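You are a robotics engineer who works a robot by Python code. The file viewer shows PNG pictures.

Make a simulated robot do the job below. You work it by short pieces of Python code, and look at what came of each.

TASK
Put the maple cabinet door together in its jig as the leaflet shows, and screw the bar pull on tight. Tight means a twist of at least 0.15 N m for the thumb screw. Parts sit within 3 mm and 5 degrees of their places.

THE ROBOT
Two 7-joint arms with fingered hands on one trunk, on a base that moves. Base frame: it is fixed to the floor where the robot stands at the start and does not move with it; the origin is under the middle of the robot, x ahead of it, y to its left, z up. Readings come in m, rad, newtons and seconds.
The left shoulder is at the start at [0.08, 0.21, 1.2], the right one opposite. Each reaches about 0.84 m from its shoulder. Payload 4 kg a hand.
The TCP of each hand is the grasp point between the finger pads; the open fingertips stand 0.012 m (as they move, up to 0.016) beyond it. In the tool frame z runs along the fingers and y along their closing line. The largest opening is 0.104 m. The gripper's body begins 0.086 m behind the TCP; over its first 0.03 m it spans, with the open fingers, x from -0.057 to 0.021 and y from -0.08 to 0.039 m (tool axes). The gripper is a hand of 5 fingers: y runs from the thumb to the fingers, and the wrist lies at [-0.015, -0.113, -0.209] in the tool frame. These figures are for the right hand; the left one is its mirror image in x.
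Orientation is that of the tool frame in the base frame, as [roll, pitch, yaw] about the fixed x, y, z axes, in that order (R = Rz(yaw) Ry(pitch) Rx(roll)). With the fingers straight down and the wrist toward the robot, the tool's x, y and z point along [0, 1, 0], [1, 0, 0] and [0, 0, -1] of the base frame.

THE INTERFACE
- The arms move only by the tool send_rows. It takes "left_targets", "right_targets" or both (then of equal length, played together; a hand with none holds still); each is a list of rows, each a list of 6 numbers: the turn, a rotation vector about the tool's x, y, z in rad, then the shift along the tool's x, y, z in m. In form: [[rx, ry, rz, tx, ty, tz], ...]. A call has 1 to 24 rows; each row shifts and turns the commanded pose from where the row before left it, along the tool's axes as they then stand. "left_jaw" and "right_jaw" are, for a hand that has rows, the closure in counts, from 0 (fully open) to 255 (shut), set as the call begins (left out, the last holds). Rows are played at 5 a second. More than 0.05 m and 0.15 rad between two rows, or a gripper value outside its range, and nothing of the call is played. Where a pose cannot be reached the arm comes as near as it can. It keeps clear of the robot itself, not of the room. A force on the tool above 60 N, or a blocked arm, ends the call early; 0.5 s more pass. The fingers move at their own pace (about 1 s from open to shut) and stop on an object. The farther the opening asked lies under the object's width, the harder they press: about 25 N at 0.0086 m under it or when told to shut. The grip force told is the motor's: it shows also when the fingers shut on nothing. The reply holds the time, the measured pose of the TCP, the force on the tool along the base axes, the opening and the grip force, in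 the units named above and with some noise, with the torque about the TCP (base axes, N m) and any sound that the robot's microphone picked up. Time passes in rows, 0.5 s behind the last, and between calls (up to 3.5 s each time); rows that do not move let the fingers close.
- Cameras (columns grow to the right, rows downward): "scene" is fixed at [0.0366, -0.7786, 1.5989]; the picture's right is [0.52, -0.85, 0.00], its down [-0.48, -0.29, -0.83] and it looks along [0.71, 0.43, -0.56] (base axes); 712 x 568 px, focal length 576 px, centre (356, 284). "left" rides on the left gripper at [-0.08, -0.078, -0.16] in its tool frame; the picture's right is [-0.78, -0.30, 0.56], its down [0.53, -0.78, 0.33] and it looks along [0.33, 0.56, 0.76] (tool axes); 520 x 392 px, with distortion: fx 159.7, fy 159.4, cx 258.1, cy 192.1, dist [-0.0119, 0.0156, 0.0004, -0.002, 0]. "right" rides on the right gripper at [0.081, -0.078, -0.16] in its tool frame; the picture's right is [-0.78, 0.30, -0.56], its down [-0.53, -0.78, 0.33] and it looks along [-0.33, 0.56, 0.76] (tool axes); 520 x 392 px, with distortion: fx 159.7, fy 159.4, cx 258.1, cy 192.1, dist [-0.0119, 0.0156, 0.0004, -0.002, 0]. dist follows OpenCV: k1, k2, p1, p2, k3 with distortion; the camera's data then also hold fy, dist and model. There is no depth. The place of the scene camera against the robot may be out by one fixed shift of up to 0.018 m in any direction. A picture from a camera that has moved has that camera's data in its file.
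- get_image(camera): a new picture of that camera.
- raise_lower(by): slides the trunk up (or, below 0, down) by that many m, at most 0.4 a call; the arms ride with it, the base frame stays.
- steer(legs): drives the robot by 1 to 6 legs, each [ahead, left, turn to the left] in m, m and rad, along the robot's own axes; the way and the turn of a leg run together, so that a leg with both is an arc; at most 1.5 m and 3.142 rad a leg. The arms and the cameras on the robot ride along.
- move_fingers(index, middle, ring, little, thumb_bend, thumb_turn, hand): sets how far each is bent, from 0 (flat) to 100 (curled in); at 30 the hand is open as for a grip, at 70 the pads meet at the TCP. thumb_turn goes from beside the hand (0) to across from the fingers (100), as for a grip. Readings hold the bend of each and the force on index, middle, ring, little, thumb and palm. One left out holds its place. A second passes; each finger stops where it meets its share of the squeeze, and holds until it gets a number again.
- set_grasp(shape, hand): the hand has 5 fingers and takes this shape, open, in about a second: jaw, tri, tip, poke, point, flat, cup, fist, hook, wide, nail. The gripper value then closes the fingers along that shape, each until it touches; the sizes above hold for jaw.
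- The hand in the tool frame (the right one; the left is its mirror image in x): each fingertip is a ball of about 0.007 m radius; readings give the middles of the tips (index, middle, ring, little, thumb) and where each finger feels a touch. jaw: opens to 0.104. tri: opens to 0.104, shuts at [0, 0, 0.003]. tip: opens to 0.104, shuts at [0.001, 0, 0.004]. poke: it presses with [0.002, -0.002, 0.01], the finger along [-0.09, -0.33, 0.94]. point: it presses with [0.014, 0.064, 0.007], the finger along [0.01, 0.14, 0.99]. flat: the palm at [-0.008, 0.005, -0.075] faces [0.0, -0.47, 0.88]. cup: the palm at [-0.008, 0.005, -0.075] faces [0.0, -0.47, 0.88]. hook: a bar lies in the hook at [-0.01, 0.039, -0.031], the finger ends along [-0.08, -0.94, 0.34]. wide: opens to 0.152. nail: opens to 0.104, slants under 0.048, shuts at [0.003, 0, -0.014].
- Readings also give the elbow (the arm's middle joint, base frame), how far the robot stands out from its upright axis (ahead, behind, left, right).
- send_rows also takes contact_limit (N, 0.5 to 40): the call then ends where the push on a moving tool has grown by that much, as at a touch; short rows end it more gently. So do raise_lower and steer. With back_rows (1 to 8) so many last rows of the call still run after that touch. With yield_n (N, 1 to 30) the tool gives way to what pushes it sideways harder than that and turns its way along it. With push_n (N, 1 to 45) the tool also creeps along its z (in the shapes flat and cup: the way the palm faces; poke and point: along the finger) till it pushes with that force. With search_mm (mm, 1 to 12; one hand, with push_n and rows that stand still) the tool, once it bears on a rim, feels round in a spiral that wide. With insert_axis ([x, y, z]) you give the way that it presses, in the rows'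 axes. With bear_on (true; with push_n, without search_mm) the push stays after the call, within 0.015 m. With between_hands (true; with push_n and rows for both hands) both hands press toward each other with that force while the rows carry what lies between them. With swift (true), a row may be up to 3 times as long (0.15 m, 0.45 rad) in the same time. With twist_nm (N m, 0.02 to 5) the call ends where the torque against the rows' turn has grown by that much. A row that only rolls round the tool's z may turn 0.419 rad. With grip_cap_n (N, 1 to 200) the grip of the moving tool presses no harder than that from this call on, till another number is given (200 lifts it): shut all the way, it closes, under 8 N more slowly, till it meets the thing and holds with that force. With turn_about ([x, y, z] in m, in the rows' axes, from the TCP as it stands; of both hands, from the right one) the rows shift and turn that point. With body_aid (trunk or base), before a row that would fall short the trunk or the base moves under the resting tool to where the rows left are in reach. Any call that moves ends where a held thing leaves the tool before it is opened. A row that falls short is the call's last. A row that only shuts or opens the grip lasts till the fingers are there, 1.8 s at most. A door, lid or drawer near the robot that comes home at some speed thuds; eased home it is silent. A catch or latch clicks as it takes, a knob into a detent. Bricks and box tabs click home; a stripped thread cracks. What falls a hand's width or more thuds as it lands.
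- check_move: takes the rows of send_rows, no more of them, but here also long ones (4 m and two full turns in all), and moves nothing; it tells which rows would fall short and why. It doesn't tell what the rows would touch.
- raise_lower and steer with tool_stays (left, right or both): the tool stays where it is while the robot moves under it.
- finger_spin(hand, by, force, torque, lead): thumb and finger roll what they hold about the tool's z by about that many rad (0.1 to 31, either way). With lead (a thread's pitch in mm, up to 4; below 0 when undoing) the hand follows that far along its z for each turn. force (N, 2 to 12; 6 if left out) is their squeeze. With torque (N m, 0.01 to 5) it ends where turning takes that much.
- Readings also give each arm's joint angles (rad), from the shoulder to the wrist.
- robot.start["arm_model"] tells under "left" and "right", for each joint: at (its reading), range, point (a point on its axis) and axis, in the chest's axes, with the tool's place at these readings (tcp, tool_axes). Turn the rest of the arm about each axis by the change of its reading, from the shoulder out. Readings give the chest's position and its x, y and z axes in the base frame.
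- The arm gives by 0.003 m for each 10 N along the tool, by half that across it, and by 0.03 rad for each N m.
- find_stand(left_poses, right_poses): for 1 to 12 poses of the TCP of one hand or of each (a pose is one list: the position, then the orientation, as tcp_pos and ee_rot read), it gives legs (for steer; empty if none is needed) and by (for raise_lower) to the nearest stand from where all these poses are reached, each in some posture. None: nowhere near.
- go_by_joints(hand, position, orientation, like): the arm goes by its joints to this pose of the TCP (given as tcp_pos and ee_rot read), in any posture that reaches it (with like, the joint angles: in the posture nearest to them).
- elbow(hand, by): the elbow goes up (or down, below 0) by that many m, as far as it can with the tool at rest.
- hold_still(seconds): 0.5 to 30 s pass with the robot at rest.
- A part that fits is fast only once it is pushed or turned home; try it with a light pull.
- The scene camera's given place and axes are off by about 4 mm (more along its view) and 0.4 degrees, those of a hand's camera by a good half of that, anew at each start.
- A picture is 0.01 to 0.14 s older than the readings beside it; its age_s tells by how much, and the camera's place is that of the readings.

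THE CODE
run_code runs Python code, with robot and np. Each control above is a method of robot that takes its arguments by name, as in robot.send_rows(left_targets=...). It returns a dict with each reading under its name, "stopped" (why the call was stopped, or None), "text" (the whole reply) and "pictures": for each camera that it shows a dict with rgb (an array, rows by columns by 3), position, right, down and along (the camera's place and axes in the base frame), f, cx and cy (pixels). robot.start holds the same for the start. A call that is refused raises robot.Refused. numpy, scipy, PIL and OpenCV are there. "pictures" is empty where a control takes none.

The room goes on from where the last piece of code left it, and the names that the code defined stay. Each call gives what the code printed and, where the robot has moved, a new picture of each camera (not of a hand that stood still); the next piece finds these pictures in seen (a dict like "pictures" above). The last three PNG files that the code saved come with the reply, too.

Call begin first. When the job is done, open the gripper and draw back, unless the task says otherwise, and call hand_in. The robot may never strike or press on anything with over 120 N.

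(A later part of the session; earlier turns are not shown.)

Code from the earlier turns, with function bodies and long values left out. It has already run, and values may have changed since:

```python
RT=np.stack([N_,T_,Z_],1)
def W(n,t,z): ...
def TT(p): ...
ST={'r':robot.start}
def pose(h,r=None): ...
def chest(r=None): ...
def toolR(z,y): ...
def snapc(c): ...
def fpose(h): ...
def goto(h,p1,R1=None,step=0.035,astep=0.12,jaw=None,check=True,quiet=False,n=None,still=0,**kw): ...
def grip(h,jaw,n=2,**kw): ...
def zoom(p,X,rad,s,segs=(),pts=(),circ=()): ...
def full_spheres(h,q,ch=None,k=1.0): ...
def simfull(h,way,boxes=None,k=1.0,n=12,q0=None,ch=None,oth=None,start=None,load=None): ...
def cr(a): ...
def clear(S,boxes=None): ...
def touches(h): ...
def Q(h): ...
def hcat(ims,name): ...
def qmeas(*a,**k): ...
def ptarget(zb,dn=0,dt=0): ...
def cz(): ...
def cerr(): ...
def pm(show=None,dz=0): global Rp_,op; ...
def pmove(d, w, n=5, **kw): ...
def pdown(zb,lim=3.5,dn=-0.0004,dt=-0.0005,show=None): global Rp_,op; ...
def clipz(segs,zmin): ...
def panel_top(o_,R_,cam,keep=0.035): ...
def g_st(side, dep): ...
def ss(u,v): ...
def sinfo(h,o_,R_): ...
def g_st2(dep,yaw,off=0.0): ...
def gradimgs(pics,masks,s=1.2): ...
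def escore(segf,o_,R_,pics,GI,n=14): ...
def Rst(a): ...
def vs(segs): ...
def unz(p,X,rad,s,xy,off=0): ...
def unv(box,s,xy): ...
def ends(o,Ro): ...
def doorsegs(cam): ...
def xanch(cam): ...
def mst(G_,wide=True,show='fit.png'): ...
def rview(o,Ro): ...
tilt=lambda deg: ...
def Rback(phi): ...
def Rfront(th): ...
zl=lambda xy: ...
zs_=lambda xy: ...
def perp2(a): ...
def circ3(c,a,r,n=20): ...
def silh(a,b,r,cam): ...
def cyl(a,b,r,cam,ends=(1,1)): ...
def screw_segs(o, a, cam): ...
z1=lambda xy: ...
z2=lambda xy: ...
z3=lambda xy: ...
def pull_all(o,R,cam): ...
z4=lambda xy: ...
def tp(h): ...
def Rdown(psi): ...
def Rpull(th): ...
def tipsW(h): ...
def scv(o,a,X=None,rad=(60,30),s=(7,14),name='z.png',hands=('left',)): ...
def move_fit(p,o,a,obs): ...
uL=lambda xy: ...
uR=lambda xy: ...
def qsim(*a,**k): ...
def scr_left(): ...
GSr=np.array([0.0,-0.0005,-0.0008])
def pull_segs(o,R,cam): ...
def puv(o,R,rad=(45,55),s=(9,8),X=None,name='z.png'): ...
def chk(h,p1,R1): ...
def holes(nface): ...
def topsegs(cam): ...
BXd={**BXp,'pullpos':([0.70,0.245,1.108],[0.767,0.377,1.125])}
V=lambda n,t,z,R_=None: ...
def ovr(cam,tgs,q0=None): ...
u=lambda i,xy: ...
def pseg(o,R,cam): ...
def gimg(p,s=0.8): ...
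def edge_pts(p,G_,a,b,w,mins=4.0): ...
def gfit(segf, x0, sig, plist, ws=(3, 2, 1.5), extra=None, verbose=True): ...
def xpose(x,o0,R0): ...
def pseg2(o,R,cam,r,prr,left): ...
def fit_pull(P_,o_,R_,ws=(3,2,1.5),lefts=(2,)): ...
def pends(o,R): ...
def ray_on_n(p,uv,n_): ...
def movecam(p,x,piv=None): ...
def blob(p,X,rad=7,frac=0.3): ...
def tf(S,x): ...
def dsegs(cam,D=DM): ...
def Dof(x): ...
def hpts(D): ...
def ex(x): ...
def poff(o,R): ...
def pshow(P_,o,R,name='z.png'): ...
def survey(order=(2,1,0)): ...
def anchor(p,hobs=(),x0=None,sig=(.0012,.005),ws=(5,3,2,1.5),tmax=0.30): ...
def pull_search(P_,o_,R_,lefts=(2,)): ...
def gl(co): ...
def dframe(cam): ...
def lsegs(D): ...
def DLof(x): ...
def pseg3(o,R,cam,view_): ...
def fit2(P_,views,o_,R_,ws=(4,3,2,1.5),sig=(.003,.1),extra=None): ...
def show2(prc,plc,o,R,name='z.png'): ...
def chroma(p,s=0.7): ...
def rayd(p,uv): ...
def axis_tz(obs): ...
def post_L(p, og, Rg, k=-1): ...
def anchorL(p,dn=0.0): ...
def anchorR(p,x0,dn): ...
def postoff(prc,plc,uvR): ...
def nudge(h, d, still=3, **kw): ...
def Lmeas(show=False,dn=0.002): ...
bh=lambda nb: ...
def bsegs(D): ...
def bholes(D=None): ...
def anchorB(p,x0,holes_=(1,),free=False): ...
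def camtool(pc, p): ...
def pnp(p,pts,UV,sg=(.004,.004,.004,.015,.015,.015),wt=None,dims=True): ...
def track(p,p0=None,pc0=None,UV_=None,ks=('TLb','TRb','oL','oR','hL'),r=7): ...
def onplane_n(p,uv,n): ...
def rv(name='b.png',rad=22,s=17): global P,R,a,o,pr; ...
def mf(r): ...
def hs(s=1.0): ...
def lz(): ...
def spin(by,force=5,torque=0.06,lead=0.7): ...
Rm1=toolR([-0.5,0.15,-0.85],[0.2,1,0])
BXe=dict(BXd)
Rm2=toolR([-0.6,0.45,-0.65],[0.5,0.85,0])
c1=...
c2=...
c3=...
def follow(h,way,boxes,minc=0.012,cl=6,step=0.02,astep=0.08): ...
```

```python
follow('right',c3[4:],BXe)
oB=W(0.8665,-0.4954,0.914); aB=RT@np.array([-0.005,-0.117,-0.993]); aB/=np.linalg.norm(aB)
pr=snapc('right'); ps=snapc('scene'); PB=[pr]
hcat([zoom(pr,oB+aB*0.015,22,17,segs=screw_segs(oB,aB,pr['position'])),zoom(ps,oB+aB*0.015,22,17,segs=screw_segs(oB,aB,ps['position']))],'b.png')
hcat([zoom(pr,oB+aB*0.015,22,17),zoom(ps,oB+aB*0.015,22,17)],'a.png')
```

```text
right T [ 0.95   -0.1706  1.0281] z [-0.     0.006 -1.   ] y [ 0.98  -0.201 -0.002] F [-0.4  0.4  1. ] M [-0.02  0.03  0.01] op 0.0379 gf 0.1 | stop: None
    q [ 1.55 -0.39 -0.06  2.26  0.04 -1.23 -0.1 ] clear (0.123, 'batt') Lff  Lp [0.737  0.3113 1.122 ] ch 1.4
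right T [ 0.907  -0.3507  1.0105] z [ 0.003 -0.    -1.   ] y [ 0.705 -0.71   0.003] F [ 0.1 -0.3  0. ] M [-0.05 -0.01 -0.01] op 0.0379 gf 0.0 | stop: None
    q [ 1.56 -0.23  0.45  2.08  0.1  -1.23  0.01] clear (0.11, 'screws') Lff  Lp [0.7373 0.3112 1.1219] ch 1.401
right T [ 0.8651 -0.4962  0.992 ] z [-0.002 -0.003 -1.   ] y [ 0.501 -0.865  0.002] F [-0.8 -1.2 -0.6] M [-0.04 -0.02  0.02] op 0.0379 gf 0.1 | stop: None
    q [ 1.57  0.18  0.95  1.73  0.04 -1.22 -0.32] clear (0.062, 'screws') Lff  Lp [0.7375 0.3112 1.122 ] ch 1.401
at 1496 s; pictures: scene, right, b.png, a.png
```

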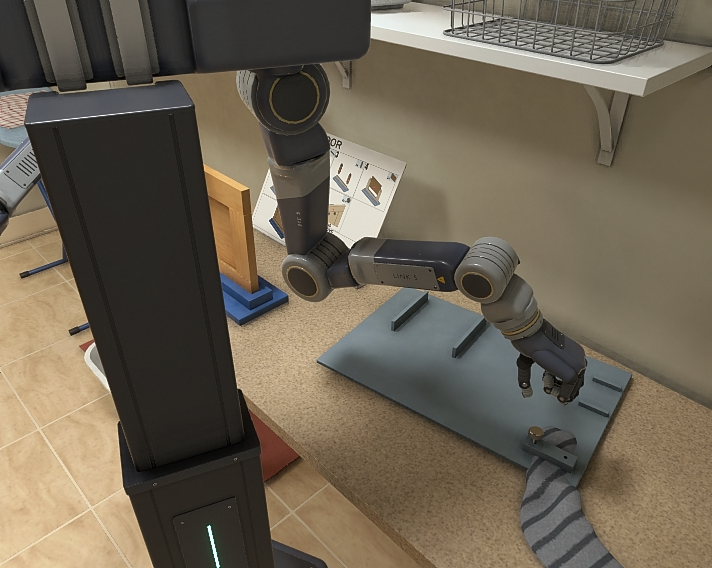

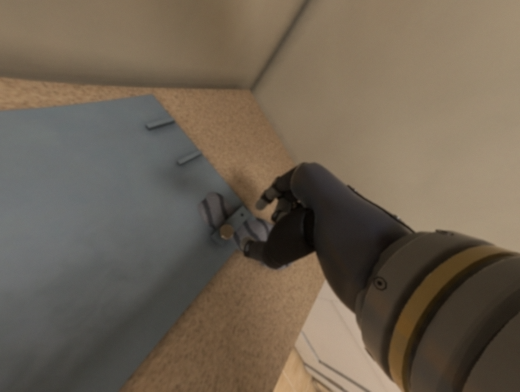

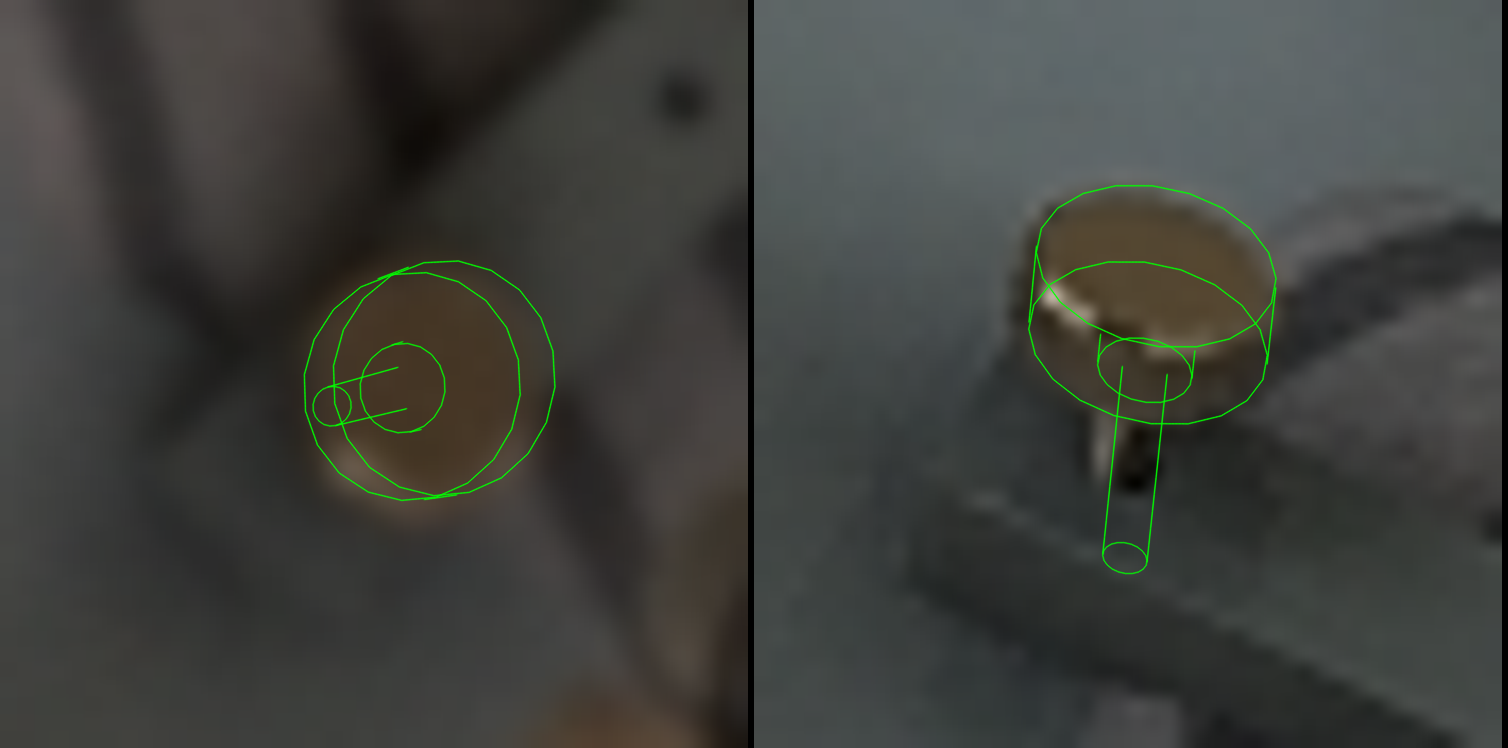

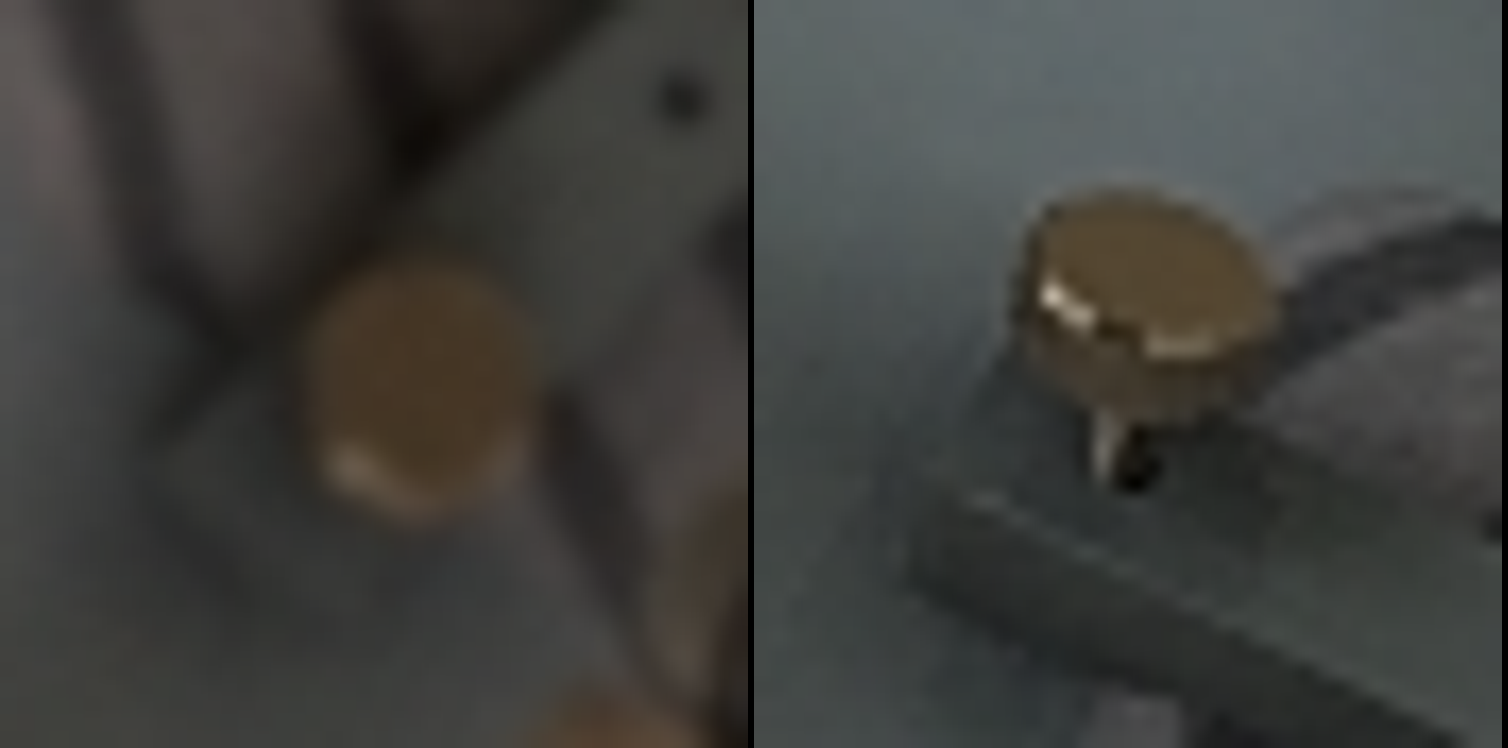

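```python
oB=W(0.866,-0.4953,0.9137)
RG=toolR(RT.T@aB,[np.cos(np.radians(-80)),np.sin(np.radians(-80)),0])
print(simfull('right',[(oB-aB*0.03,RG),(oB-RG@GSr,RG)],boxes=BXe)[0])
r=goto('right',oB-aB*0.03,RG,step=0.01,astep=0.06,contact_limit=3,still=2)
r=grip('right',165,3,grip_cap_n=6)
def bv(name='b.png'):
    global pr,ps
    pr=snapc('right'); ps=snapc('scene'); tw=tipsW('right'); cs=[(tw[0],0.007),(tw[4],0.007)]
    hcat([zoom(pr,oB+aB*0.005,28,14,segs=screw_segs(oB,aB,pr['position']),circ=cs),zoom(ps,oB-aB*0.005,32,12,segs=screw_segs(oB,aB,ps['position']),circ=cs)],name)
    hcat([zoom(pr,oB+aB*0.005,28,14),zoom(ps,oB-aB*0.005,32,12)],'a.png')
bv(); PB.append(pr)
```

```text
sim [ 1.35 -0.03  0.85  1.64 -0.34 -0.94  0.49] clear (0.019, 'screws') other 0.277 err 0.0000 jm 0.32
  sim [ 1.36 -0.02  0.86  1.54 -0.36 -0.84  0.52] clear (-0.011, 'screws') other 0.277 err 0.0000 jm 0.51
[ 1.3565 -0.0204  0.8568  1.5388 -0.3617 -0.8443  0.5238]
right T [ 0.8671 -0.4914  0.944 ] z [-0.004 -0.117 -0.993] y [ 0.173 -0.978  0.114] F [-0.1  0.1  0.9] M [0.   0.02 0.01] op 0.0379 gf 0.0 | stop: None
  > left_mean force (n t z) [ 0.4   0.22 -0.83]
right T [ 0.8673 -0.4914  0.944 ] z [-0.004 -0.117 -0.993] y [ 0.173 -0.978  0.114] F [-0.1  0.7  0. ] M [ 0.02  0.01 -0.02] op 0.0379 gf 0.1 | stop: None
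  > left_mean force (n t z) [ 0.35  0.11 -1.14]
  fingers [0.0, 0.0, 0.1, 0.1, 0.0, 0.0] bend [55.0, 93.0, 95.0, 96.0, 55.0, 100.0] tips [[0.6, 24.4, 4.2], [-9.5, -2.7, -46.6], [-24.5, -6.9, -55.9], [-35.8, -7.8, -62.2], [0.2, -25.5, 2.8]]
at 1500 s; pictures: scene, right, b.png, a.png
```

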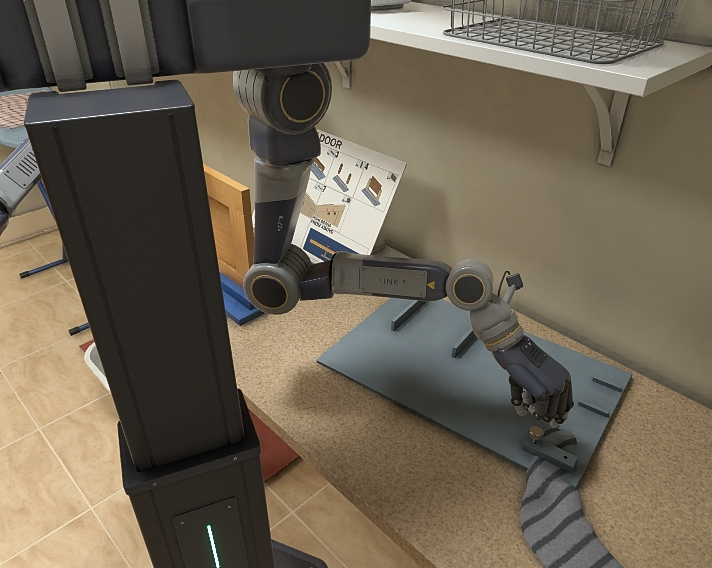

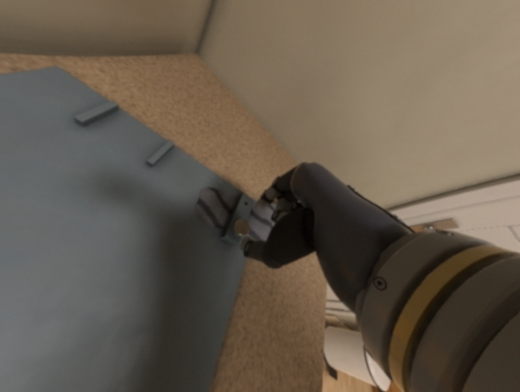

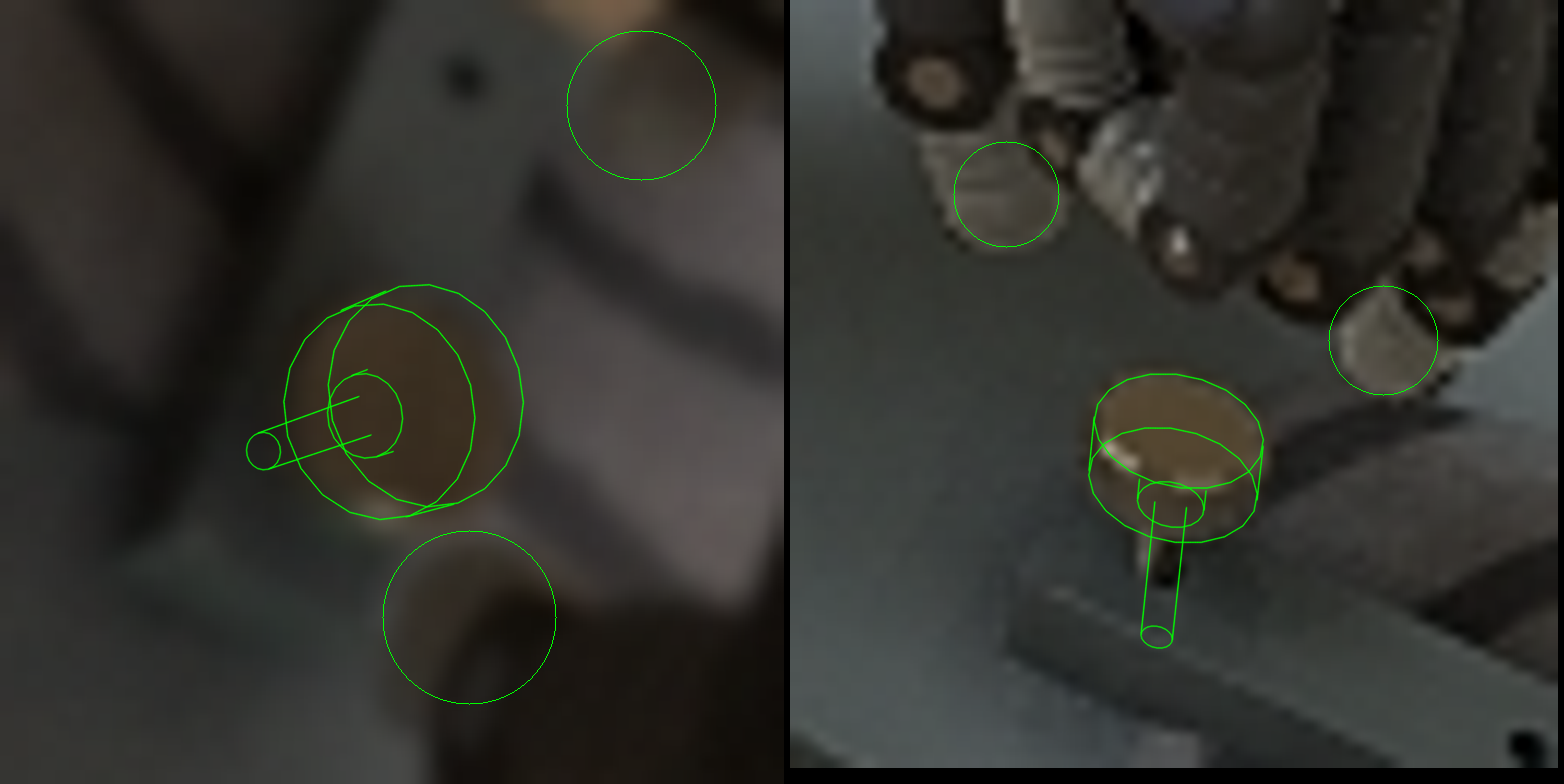

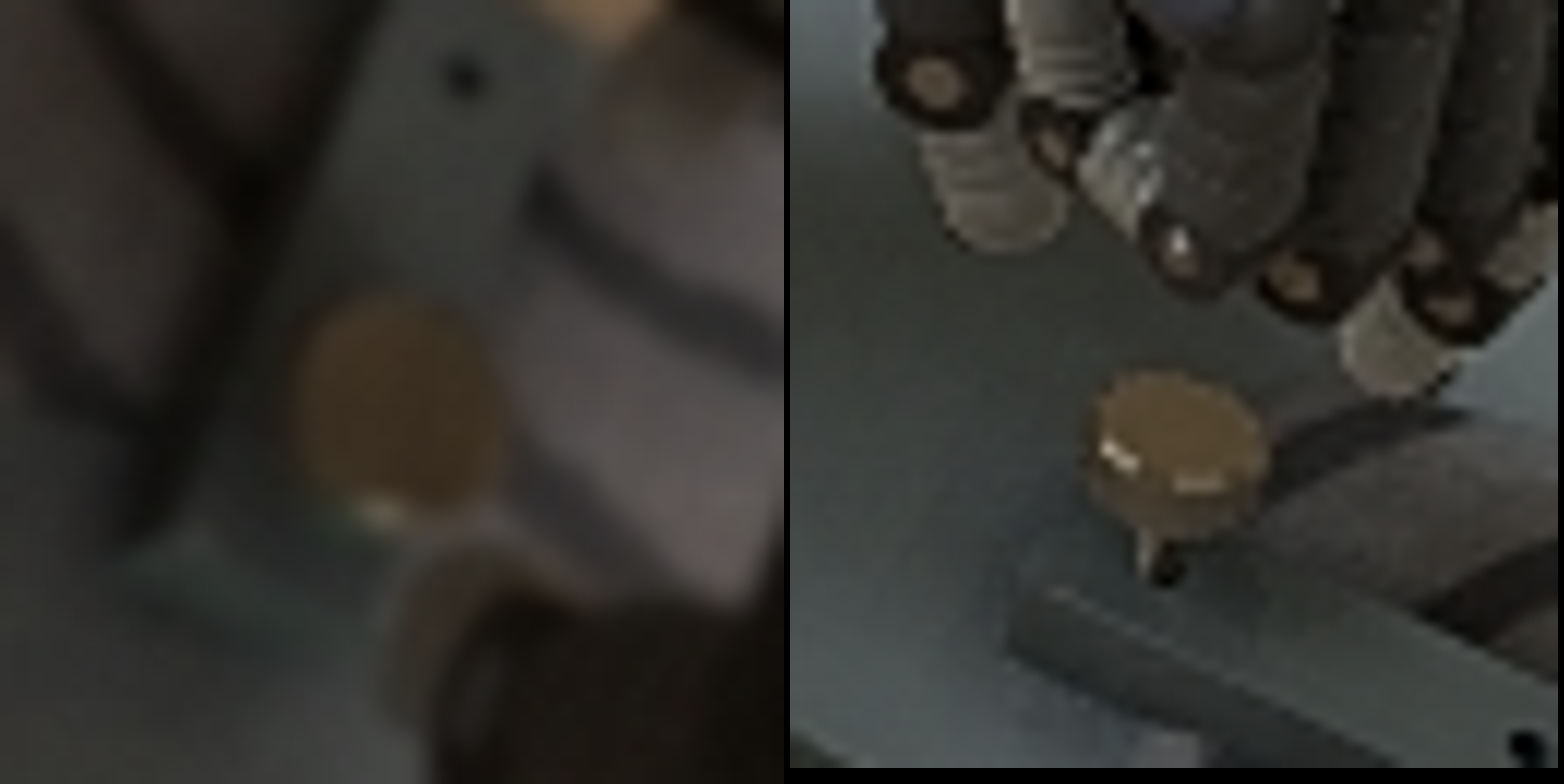

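```python
oB=W(0.867,-0.495,0.913)
r=goto('right',oB-RG@GSr,RG,step=0.004,astep=0.06,contact_limit=1.5,still=2)
bv(); print(RT.T@(fpose('right')[0]-(oB-RG@GSr))*1000)
```

```text
right T [ 0.8673 -0.4967  0.9119] z [-0.004 -0.117 -0.993] y [ 0.173 -0.978  0.114] F [-0.3 -0.6 -0.1] M [ 0.03  0.01 -0.01] op 0.0379 gf 0.1 | stop: None
  > left_mean force (n t z) [ 0.12  0.14 -1.73]
[ 0.8328 -0.6225 -0.359 ]
at 1502 s; pictures: scene, right, b.png, a.png
```

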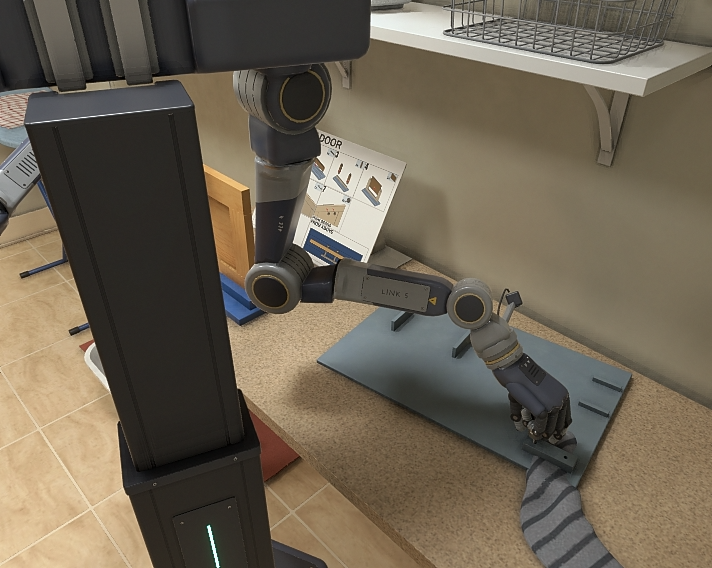

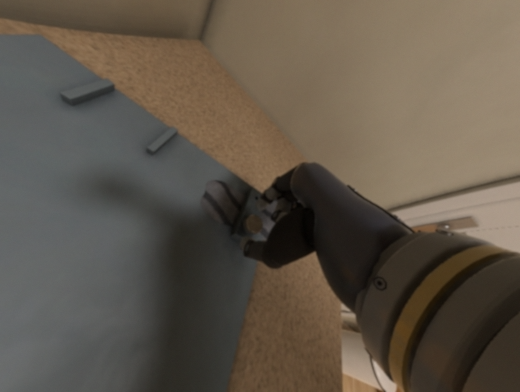

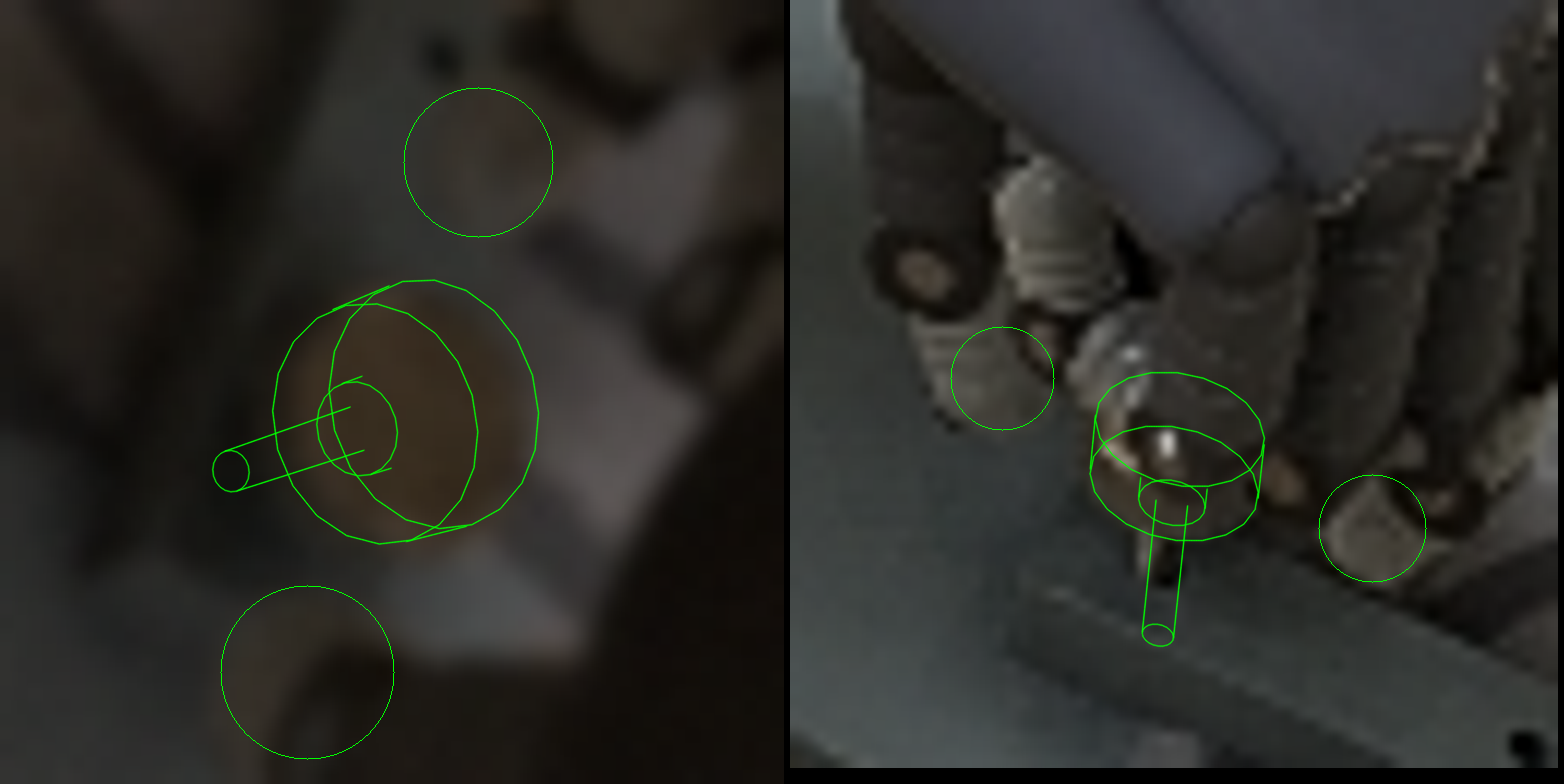

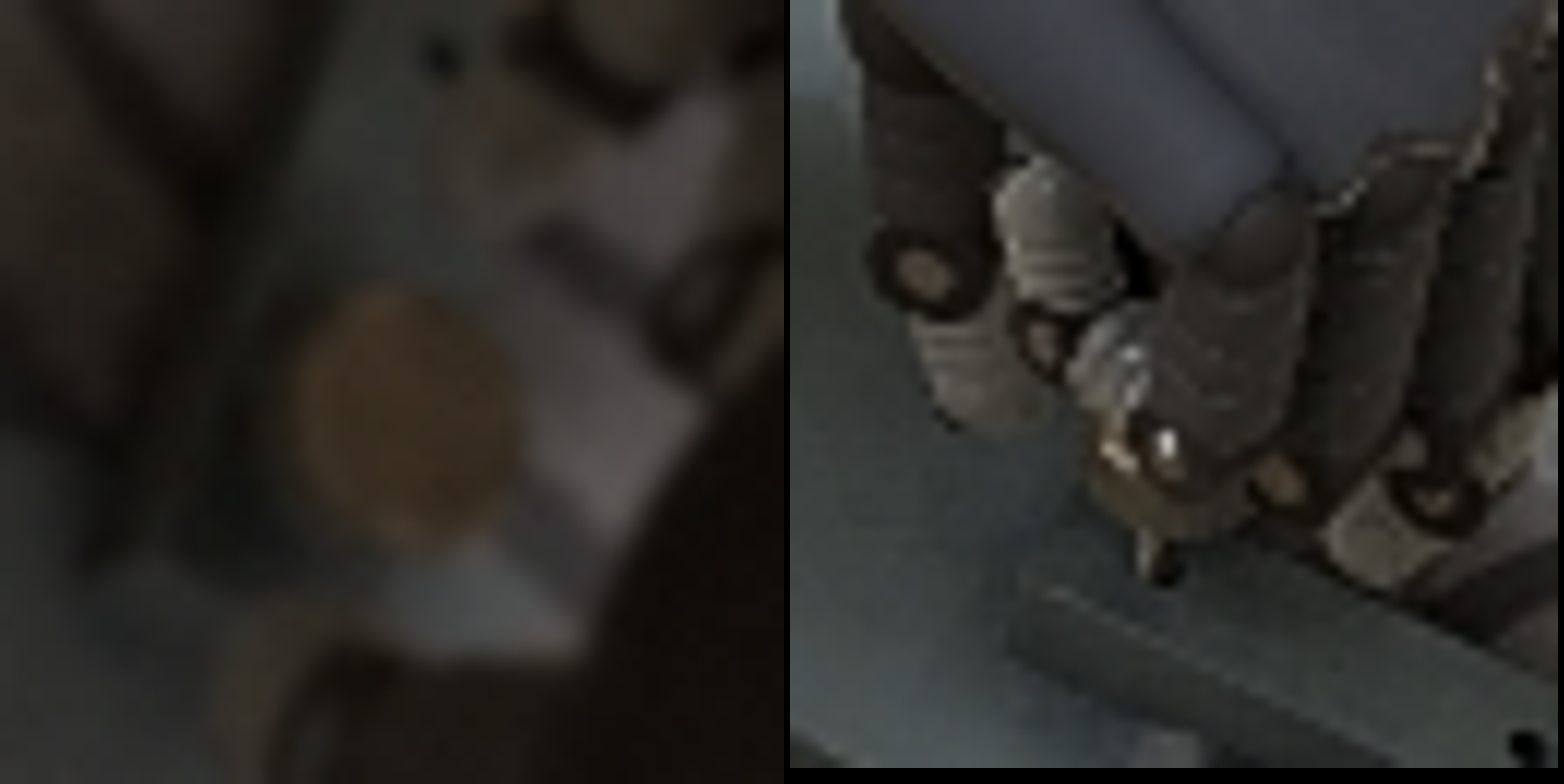

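```python
nudge('right',[0.0,0.0018,0.0005],still=1,step=0.001)
r=grip('right',255,5,grip_cap_n=6); print(r.get('right_touch'))
r=hs(1.0); print(r.get('right_touch'))
bv()
```

```text
right T [ 0.867  -0.4941  0.9133] z [-0.005 -0.115 -0.993] y [ 0.173 -0.979  0.112] F [-0.7  0.  -0.5] M [ 0.03 -0.   -0.02] op 0.0379 gf 0.0 | stop: None
right T [ 0.867  -0.4943  0.9132] z [-0.005 -0.115 -0.993] y [ 0.173 -0.979  0.112] F [-0.8 -0.7  0.1] M [ 0.   -0.01  0.03] op 0.0176 gf 6.1 | stop: None
  > left_mean force (n t z) [-0.02 -0.03 -1.25]
  fingers [5.1, 0.1, 0.0, 0.0, 5.1, 0.0] bend [63.0, 99.0, 100.0, 100.0, 62.0, 100.0] tips [[0.0, 15.2, 4.0], [-9.5, -3.0, -57.6], [-24.9, -5.7, -63.2], [-35.8, -5.6, -69.1], [-0.4, -17.3, 2.2]]
[[0.0, 0.0102, 0.0035], None, None, None, [0.0006, -0.0118, 0.0034]]
   hold: L [ 0.05  0.04 -1.29] R [-0.08  0.32 -0.13] Rn 0.8670 ff 5.1 5.0 Lff [6.0, 5.6, 11.9]
[[-0.0002, 0.0097, 0.0041], None, None, None, [0.0011, -0.0115, 0.0029]]
at 1506 s; pictures: scene, right, b.png, a.png
```

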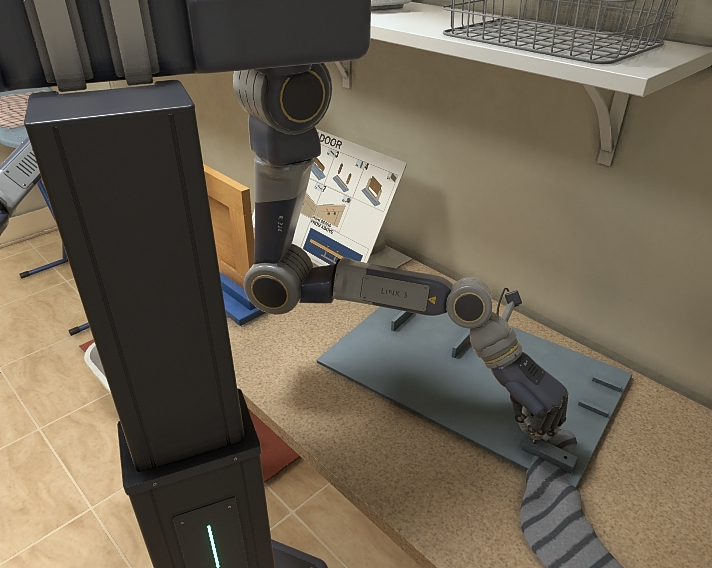

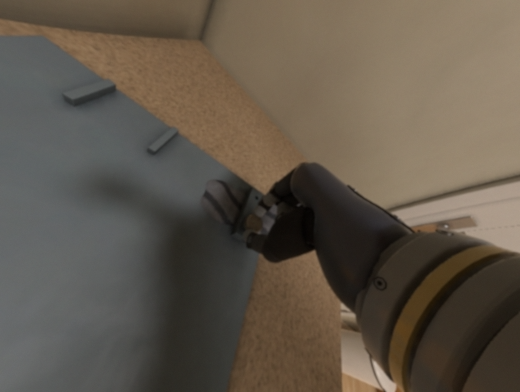

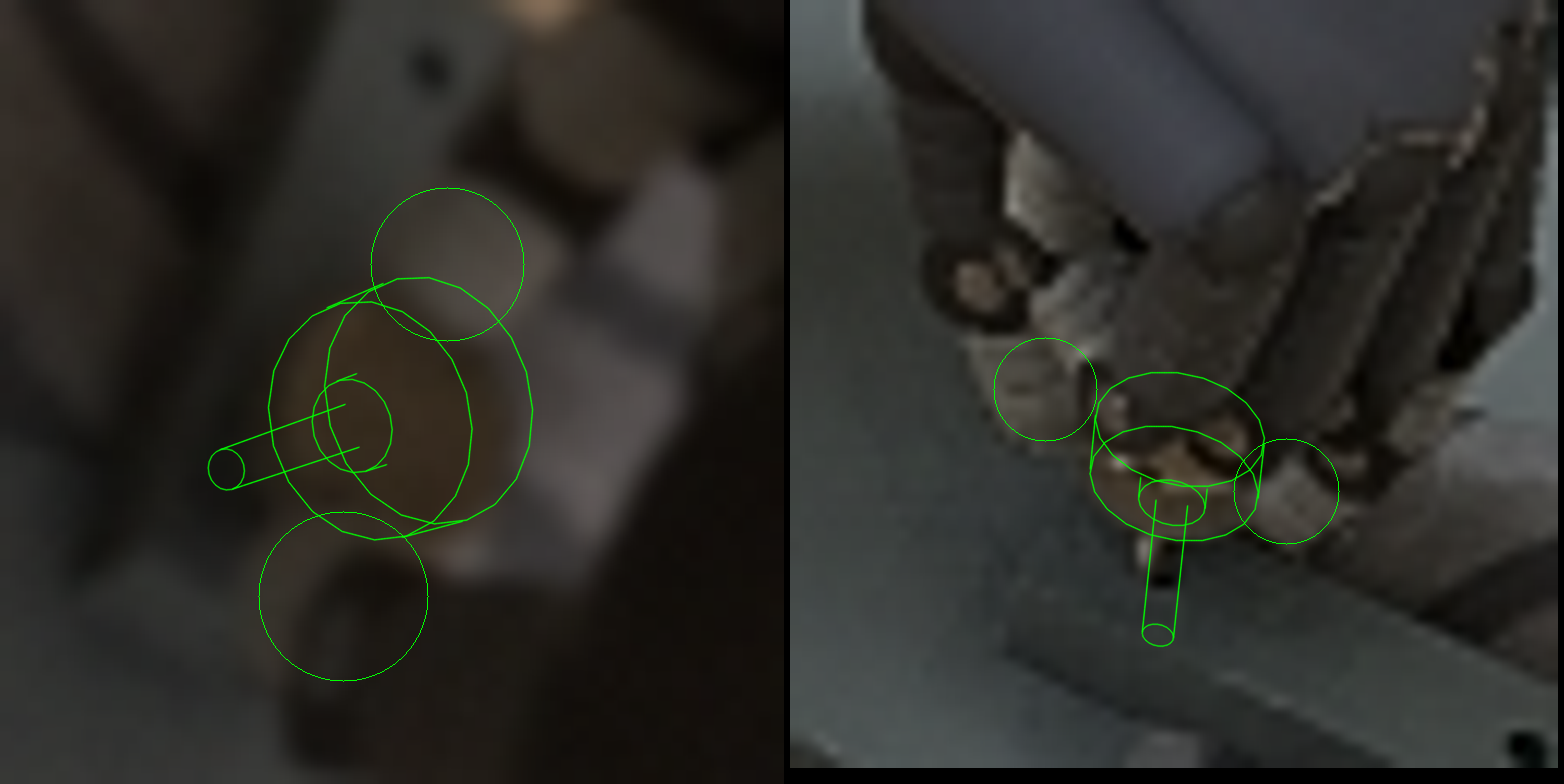

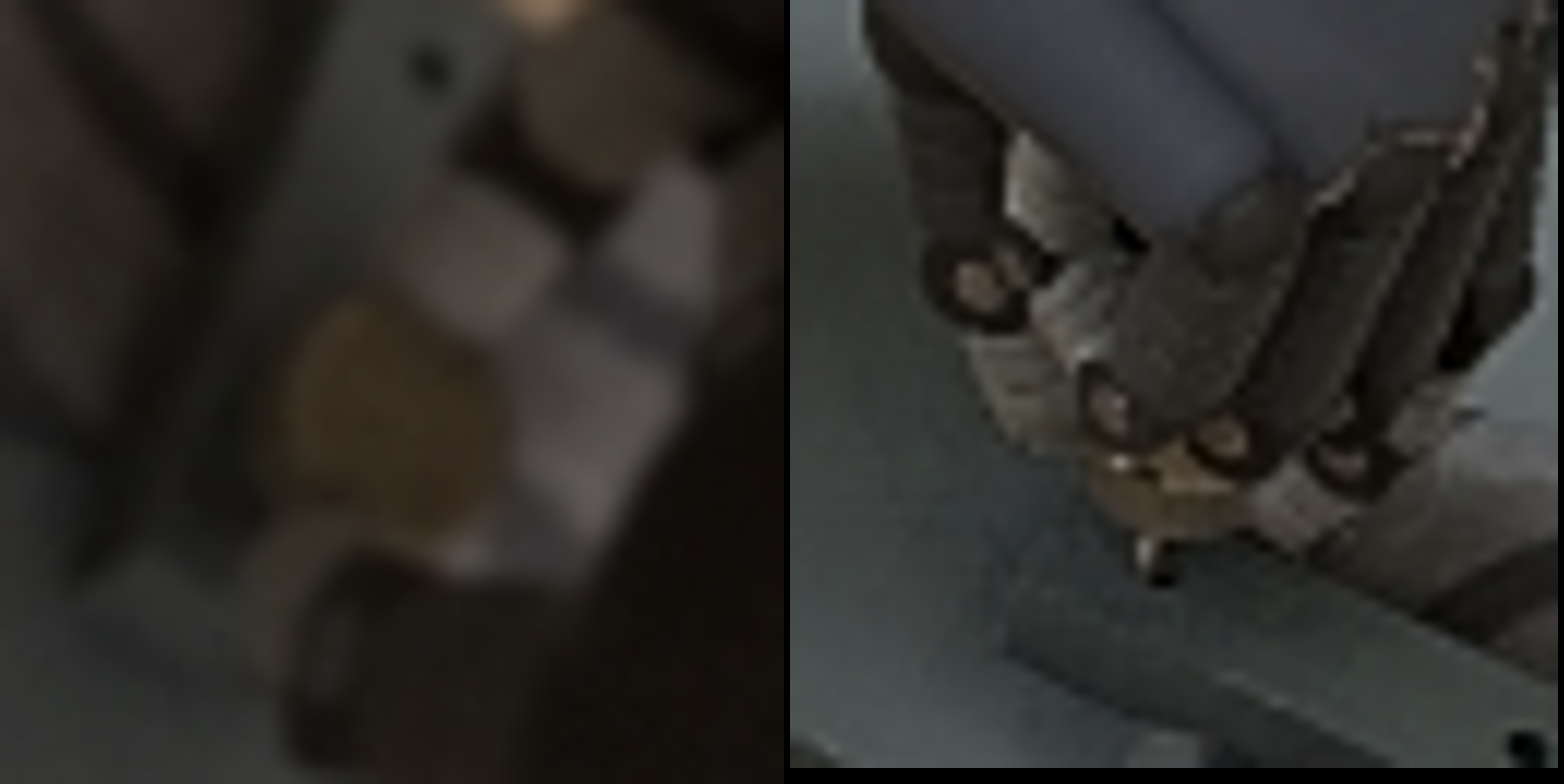

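```python
r=nudge('right',list(-(RT.T@aB)*0.018),still=1,step=0.002,contact_limit=3); print(r.get('right_touch'),r['right_finger forces'])
if not r['stopped']:
    r=nudge('right',[0,0,0.03],still=3,step=0.005,contact_limit=3); print(r.get('right_touch'),r['right_finger forces'])
P,R=fpose('right'); oB=P+R@GSr; aB=R[:,2]
pr=snapc('right'); ps=snapc('scene'); tw=tipsW('right'); cs=[(tw[0],0.007),(tw[4],0.007)]
hcat([zoom(pr,oB+aB*0.015,26,15,segs=screw_segs(oB,aB,pr['position']),circ=cs),zoom(ps,oB+aB*0.015,26,15,segs=screw_segs(oB,aB,ps['position']),circ=cs)],'b.png')
hcat([zoom(pr,oB+aB*0.015,26,15),zoom(ps,oB+aB*0.015,26,15)],'a.png')
```

```text
right T [ 0.866  -0.4912  0.9303] z [-0.005 -0.115 -0.993] y [ 0.173 -0.979  0.112] F [-0.2  0.3 -0.3] M [ 0.   -0.01  0.02] op 0.0176 gf 6.4 | stop: None
[[0.0002, 0.0093, 0.0038], None, None, None, [0.0016, -0.0118, 0.0033]] [4.9, 0.0, 0.0, 0.0, 4.9, 0.0]
right T [ 0.8681 -0.4921  0.9608] z [-0.004 -0.116 -0.993] y [ 0.174 -0.978  0.113] F [0.4 0.1 0.3] M [ 0.02 -0.01 -0.01] op 0.0176 gf 6.2 | stop: None
  > left_mean force (n t z) [-0.01  0.06 -1.02]
[[-0.0001, 0.0102, 0.0038], None, None, None, [0.002, -0.0121, 0.0024]] [4.8, 0.1, 0.0, 0.0, 5.1, 0.0]
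at 1510 s; pictures: scene, right, b.png, a.png
```

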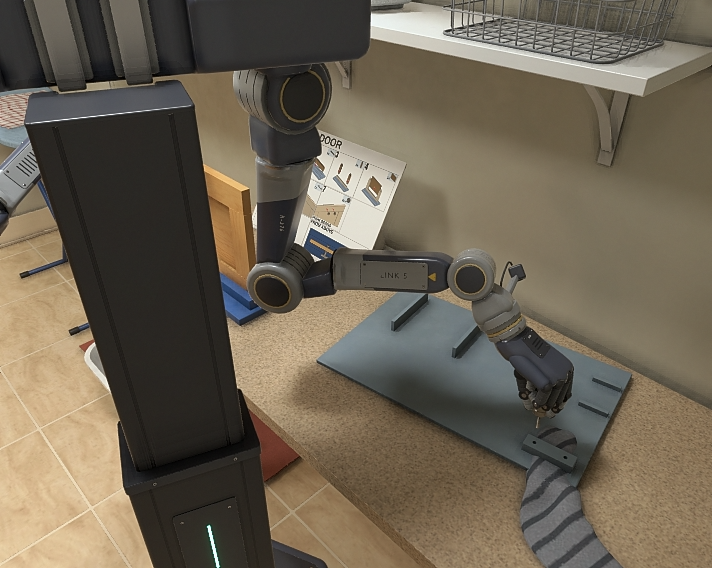

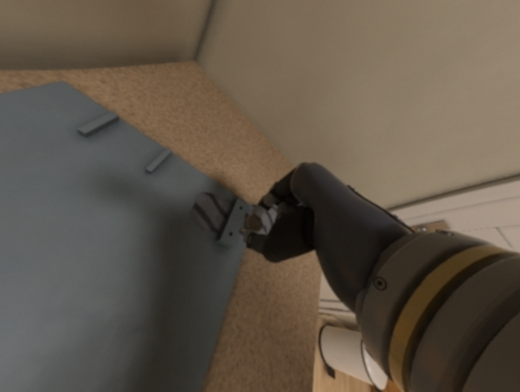

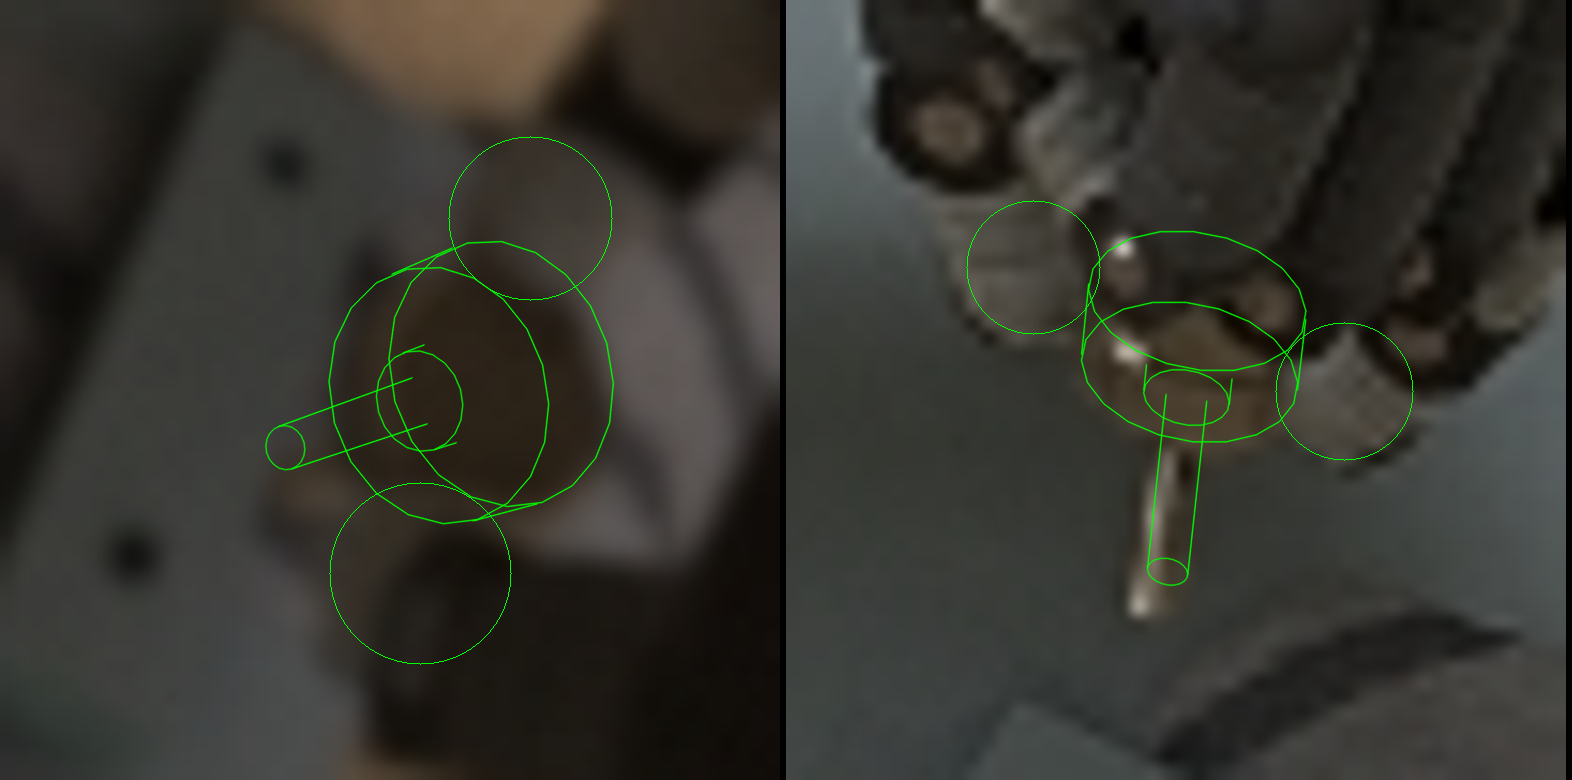

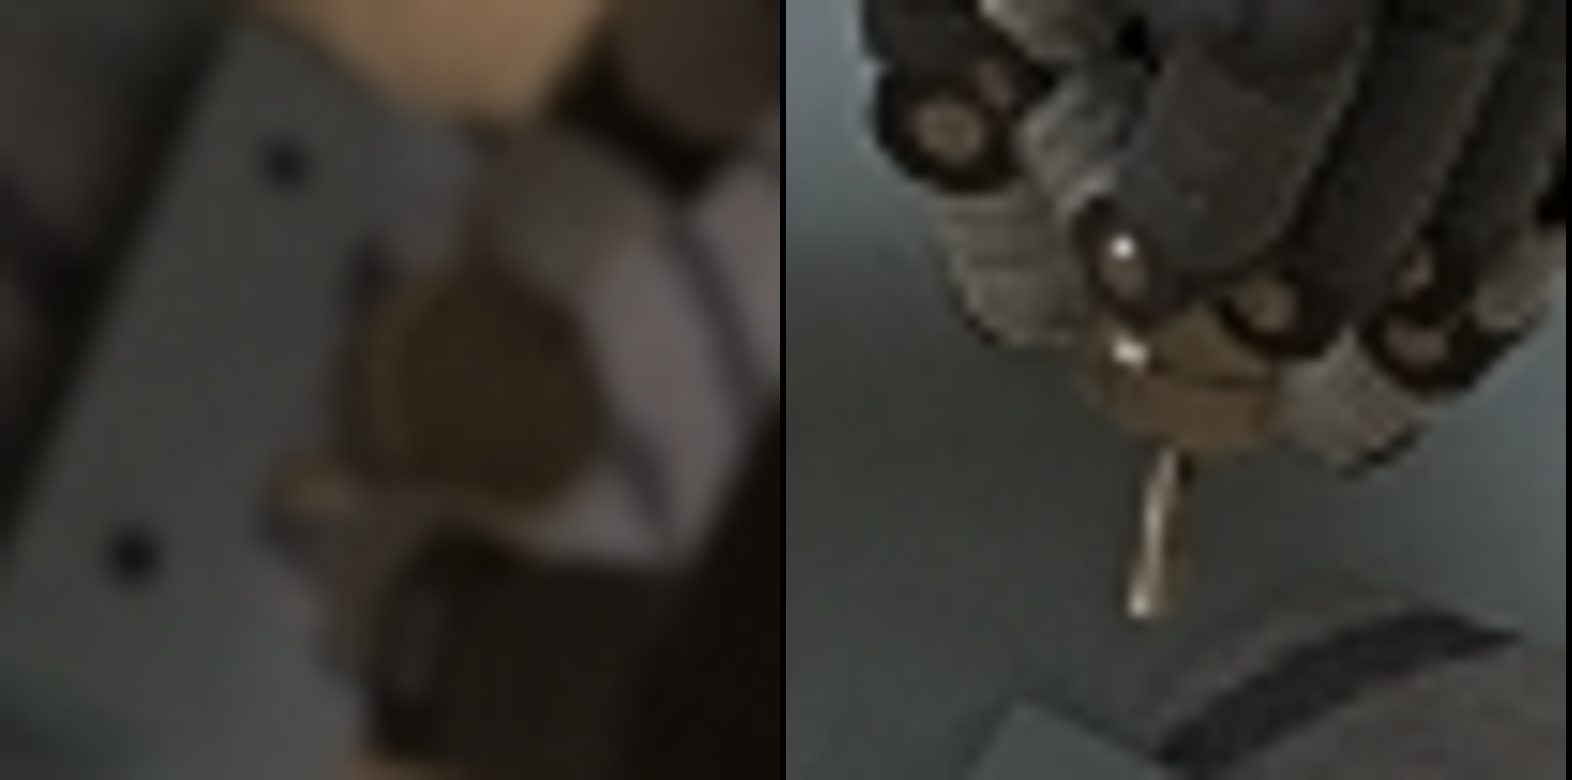

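```python
VB=[(P.copy(),R.copy(),pr,ps,tw)]
p1=W(0.88,-0.44,0.99)
R1_=Rdown(-15)
print(qsim('right',[(p1,R1_)],boxes=BXe))
goto('right',p1,R1_,step=0.01,astep=0.08,contact_limit=4,still=3)
def bview():
    global P,R,pr,ps,tw,oB,aB
    P,R=fpose('right'); oB=P+R@GSb; aB=R@ASb
    pr=snapc('right'); ps=snapc('scene'); tw=tipsW('right'); cs=[(tw[0],0.007),(tw[4],0.007)]; X=P+R@(GSr+np.array([0,0,0.015]))
    hcat([zoom(pr,X,26,15,segs=screw_segs(oB,aB,pr['position']),circ=cs),zoom(ps,X,26,15,segs=screw_segs(oB,aB,ps['position']),circ=cs)],'b.png')
    hcat([zoom(pr,X,26,15),zoom(ps,X,26,15)],'a.png'); VB.append((P.copy(),R.copy(),pr,ps,tw))
GSb=GSr.copy(); ASb=np.array([0,0,1.]); bview(); touches('right')
```

```text
(array([ 1.6563,  0.25  ,  1.0191,  1.6864,  0.3881, -1.5804, -1.1736]), array([[0.038 , 0.2746, 0.    , 0.2112]]))
right T [ 0.8789 -0.4408  0.9905] z [ 0.002 -0.    -1.   ] y [ 0.965 -0.261  0.002] F [ 0.6  0.2 -0.6] M [ 0.01 -0.03 -0.02] op 0.0176 gf 5.5 | stop: None
  > left_mean force (n t z) [ 0.2   0.14 -1.34]
at 1514 s; pictures: scene, right, b.png, a.png
```

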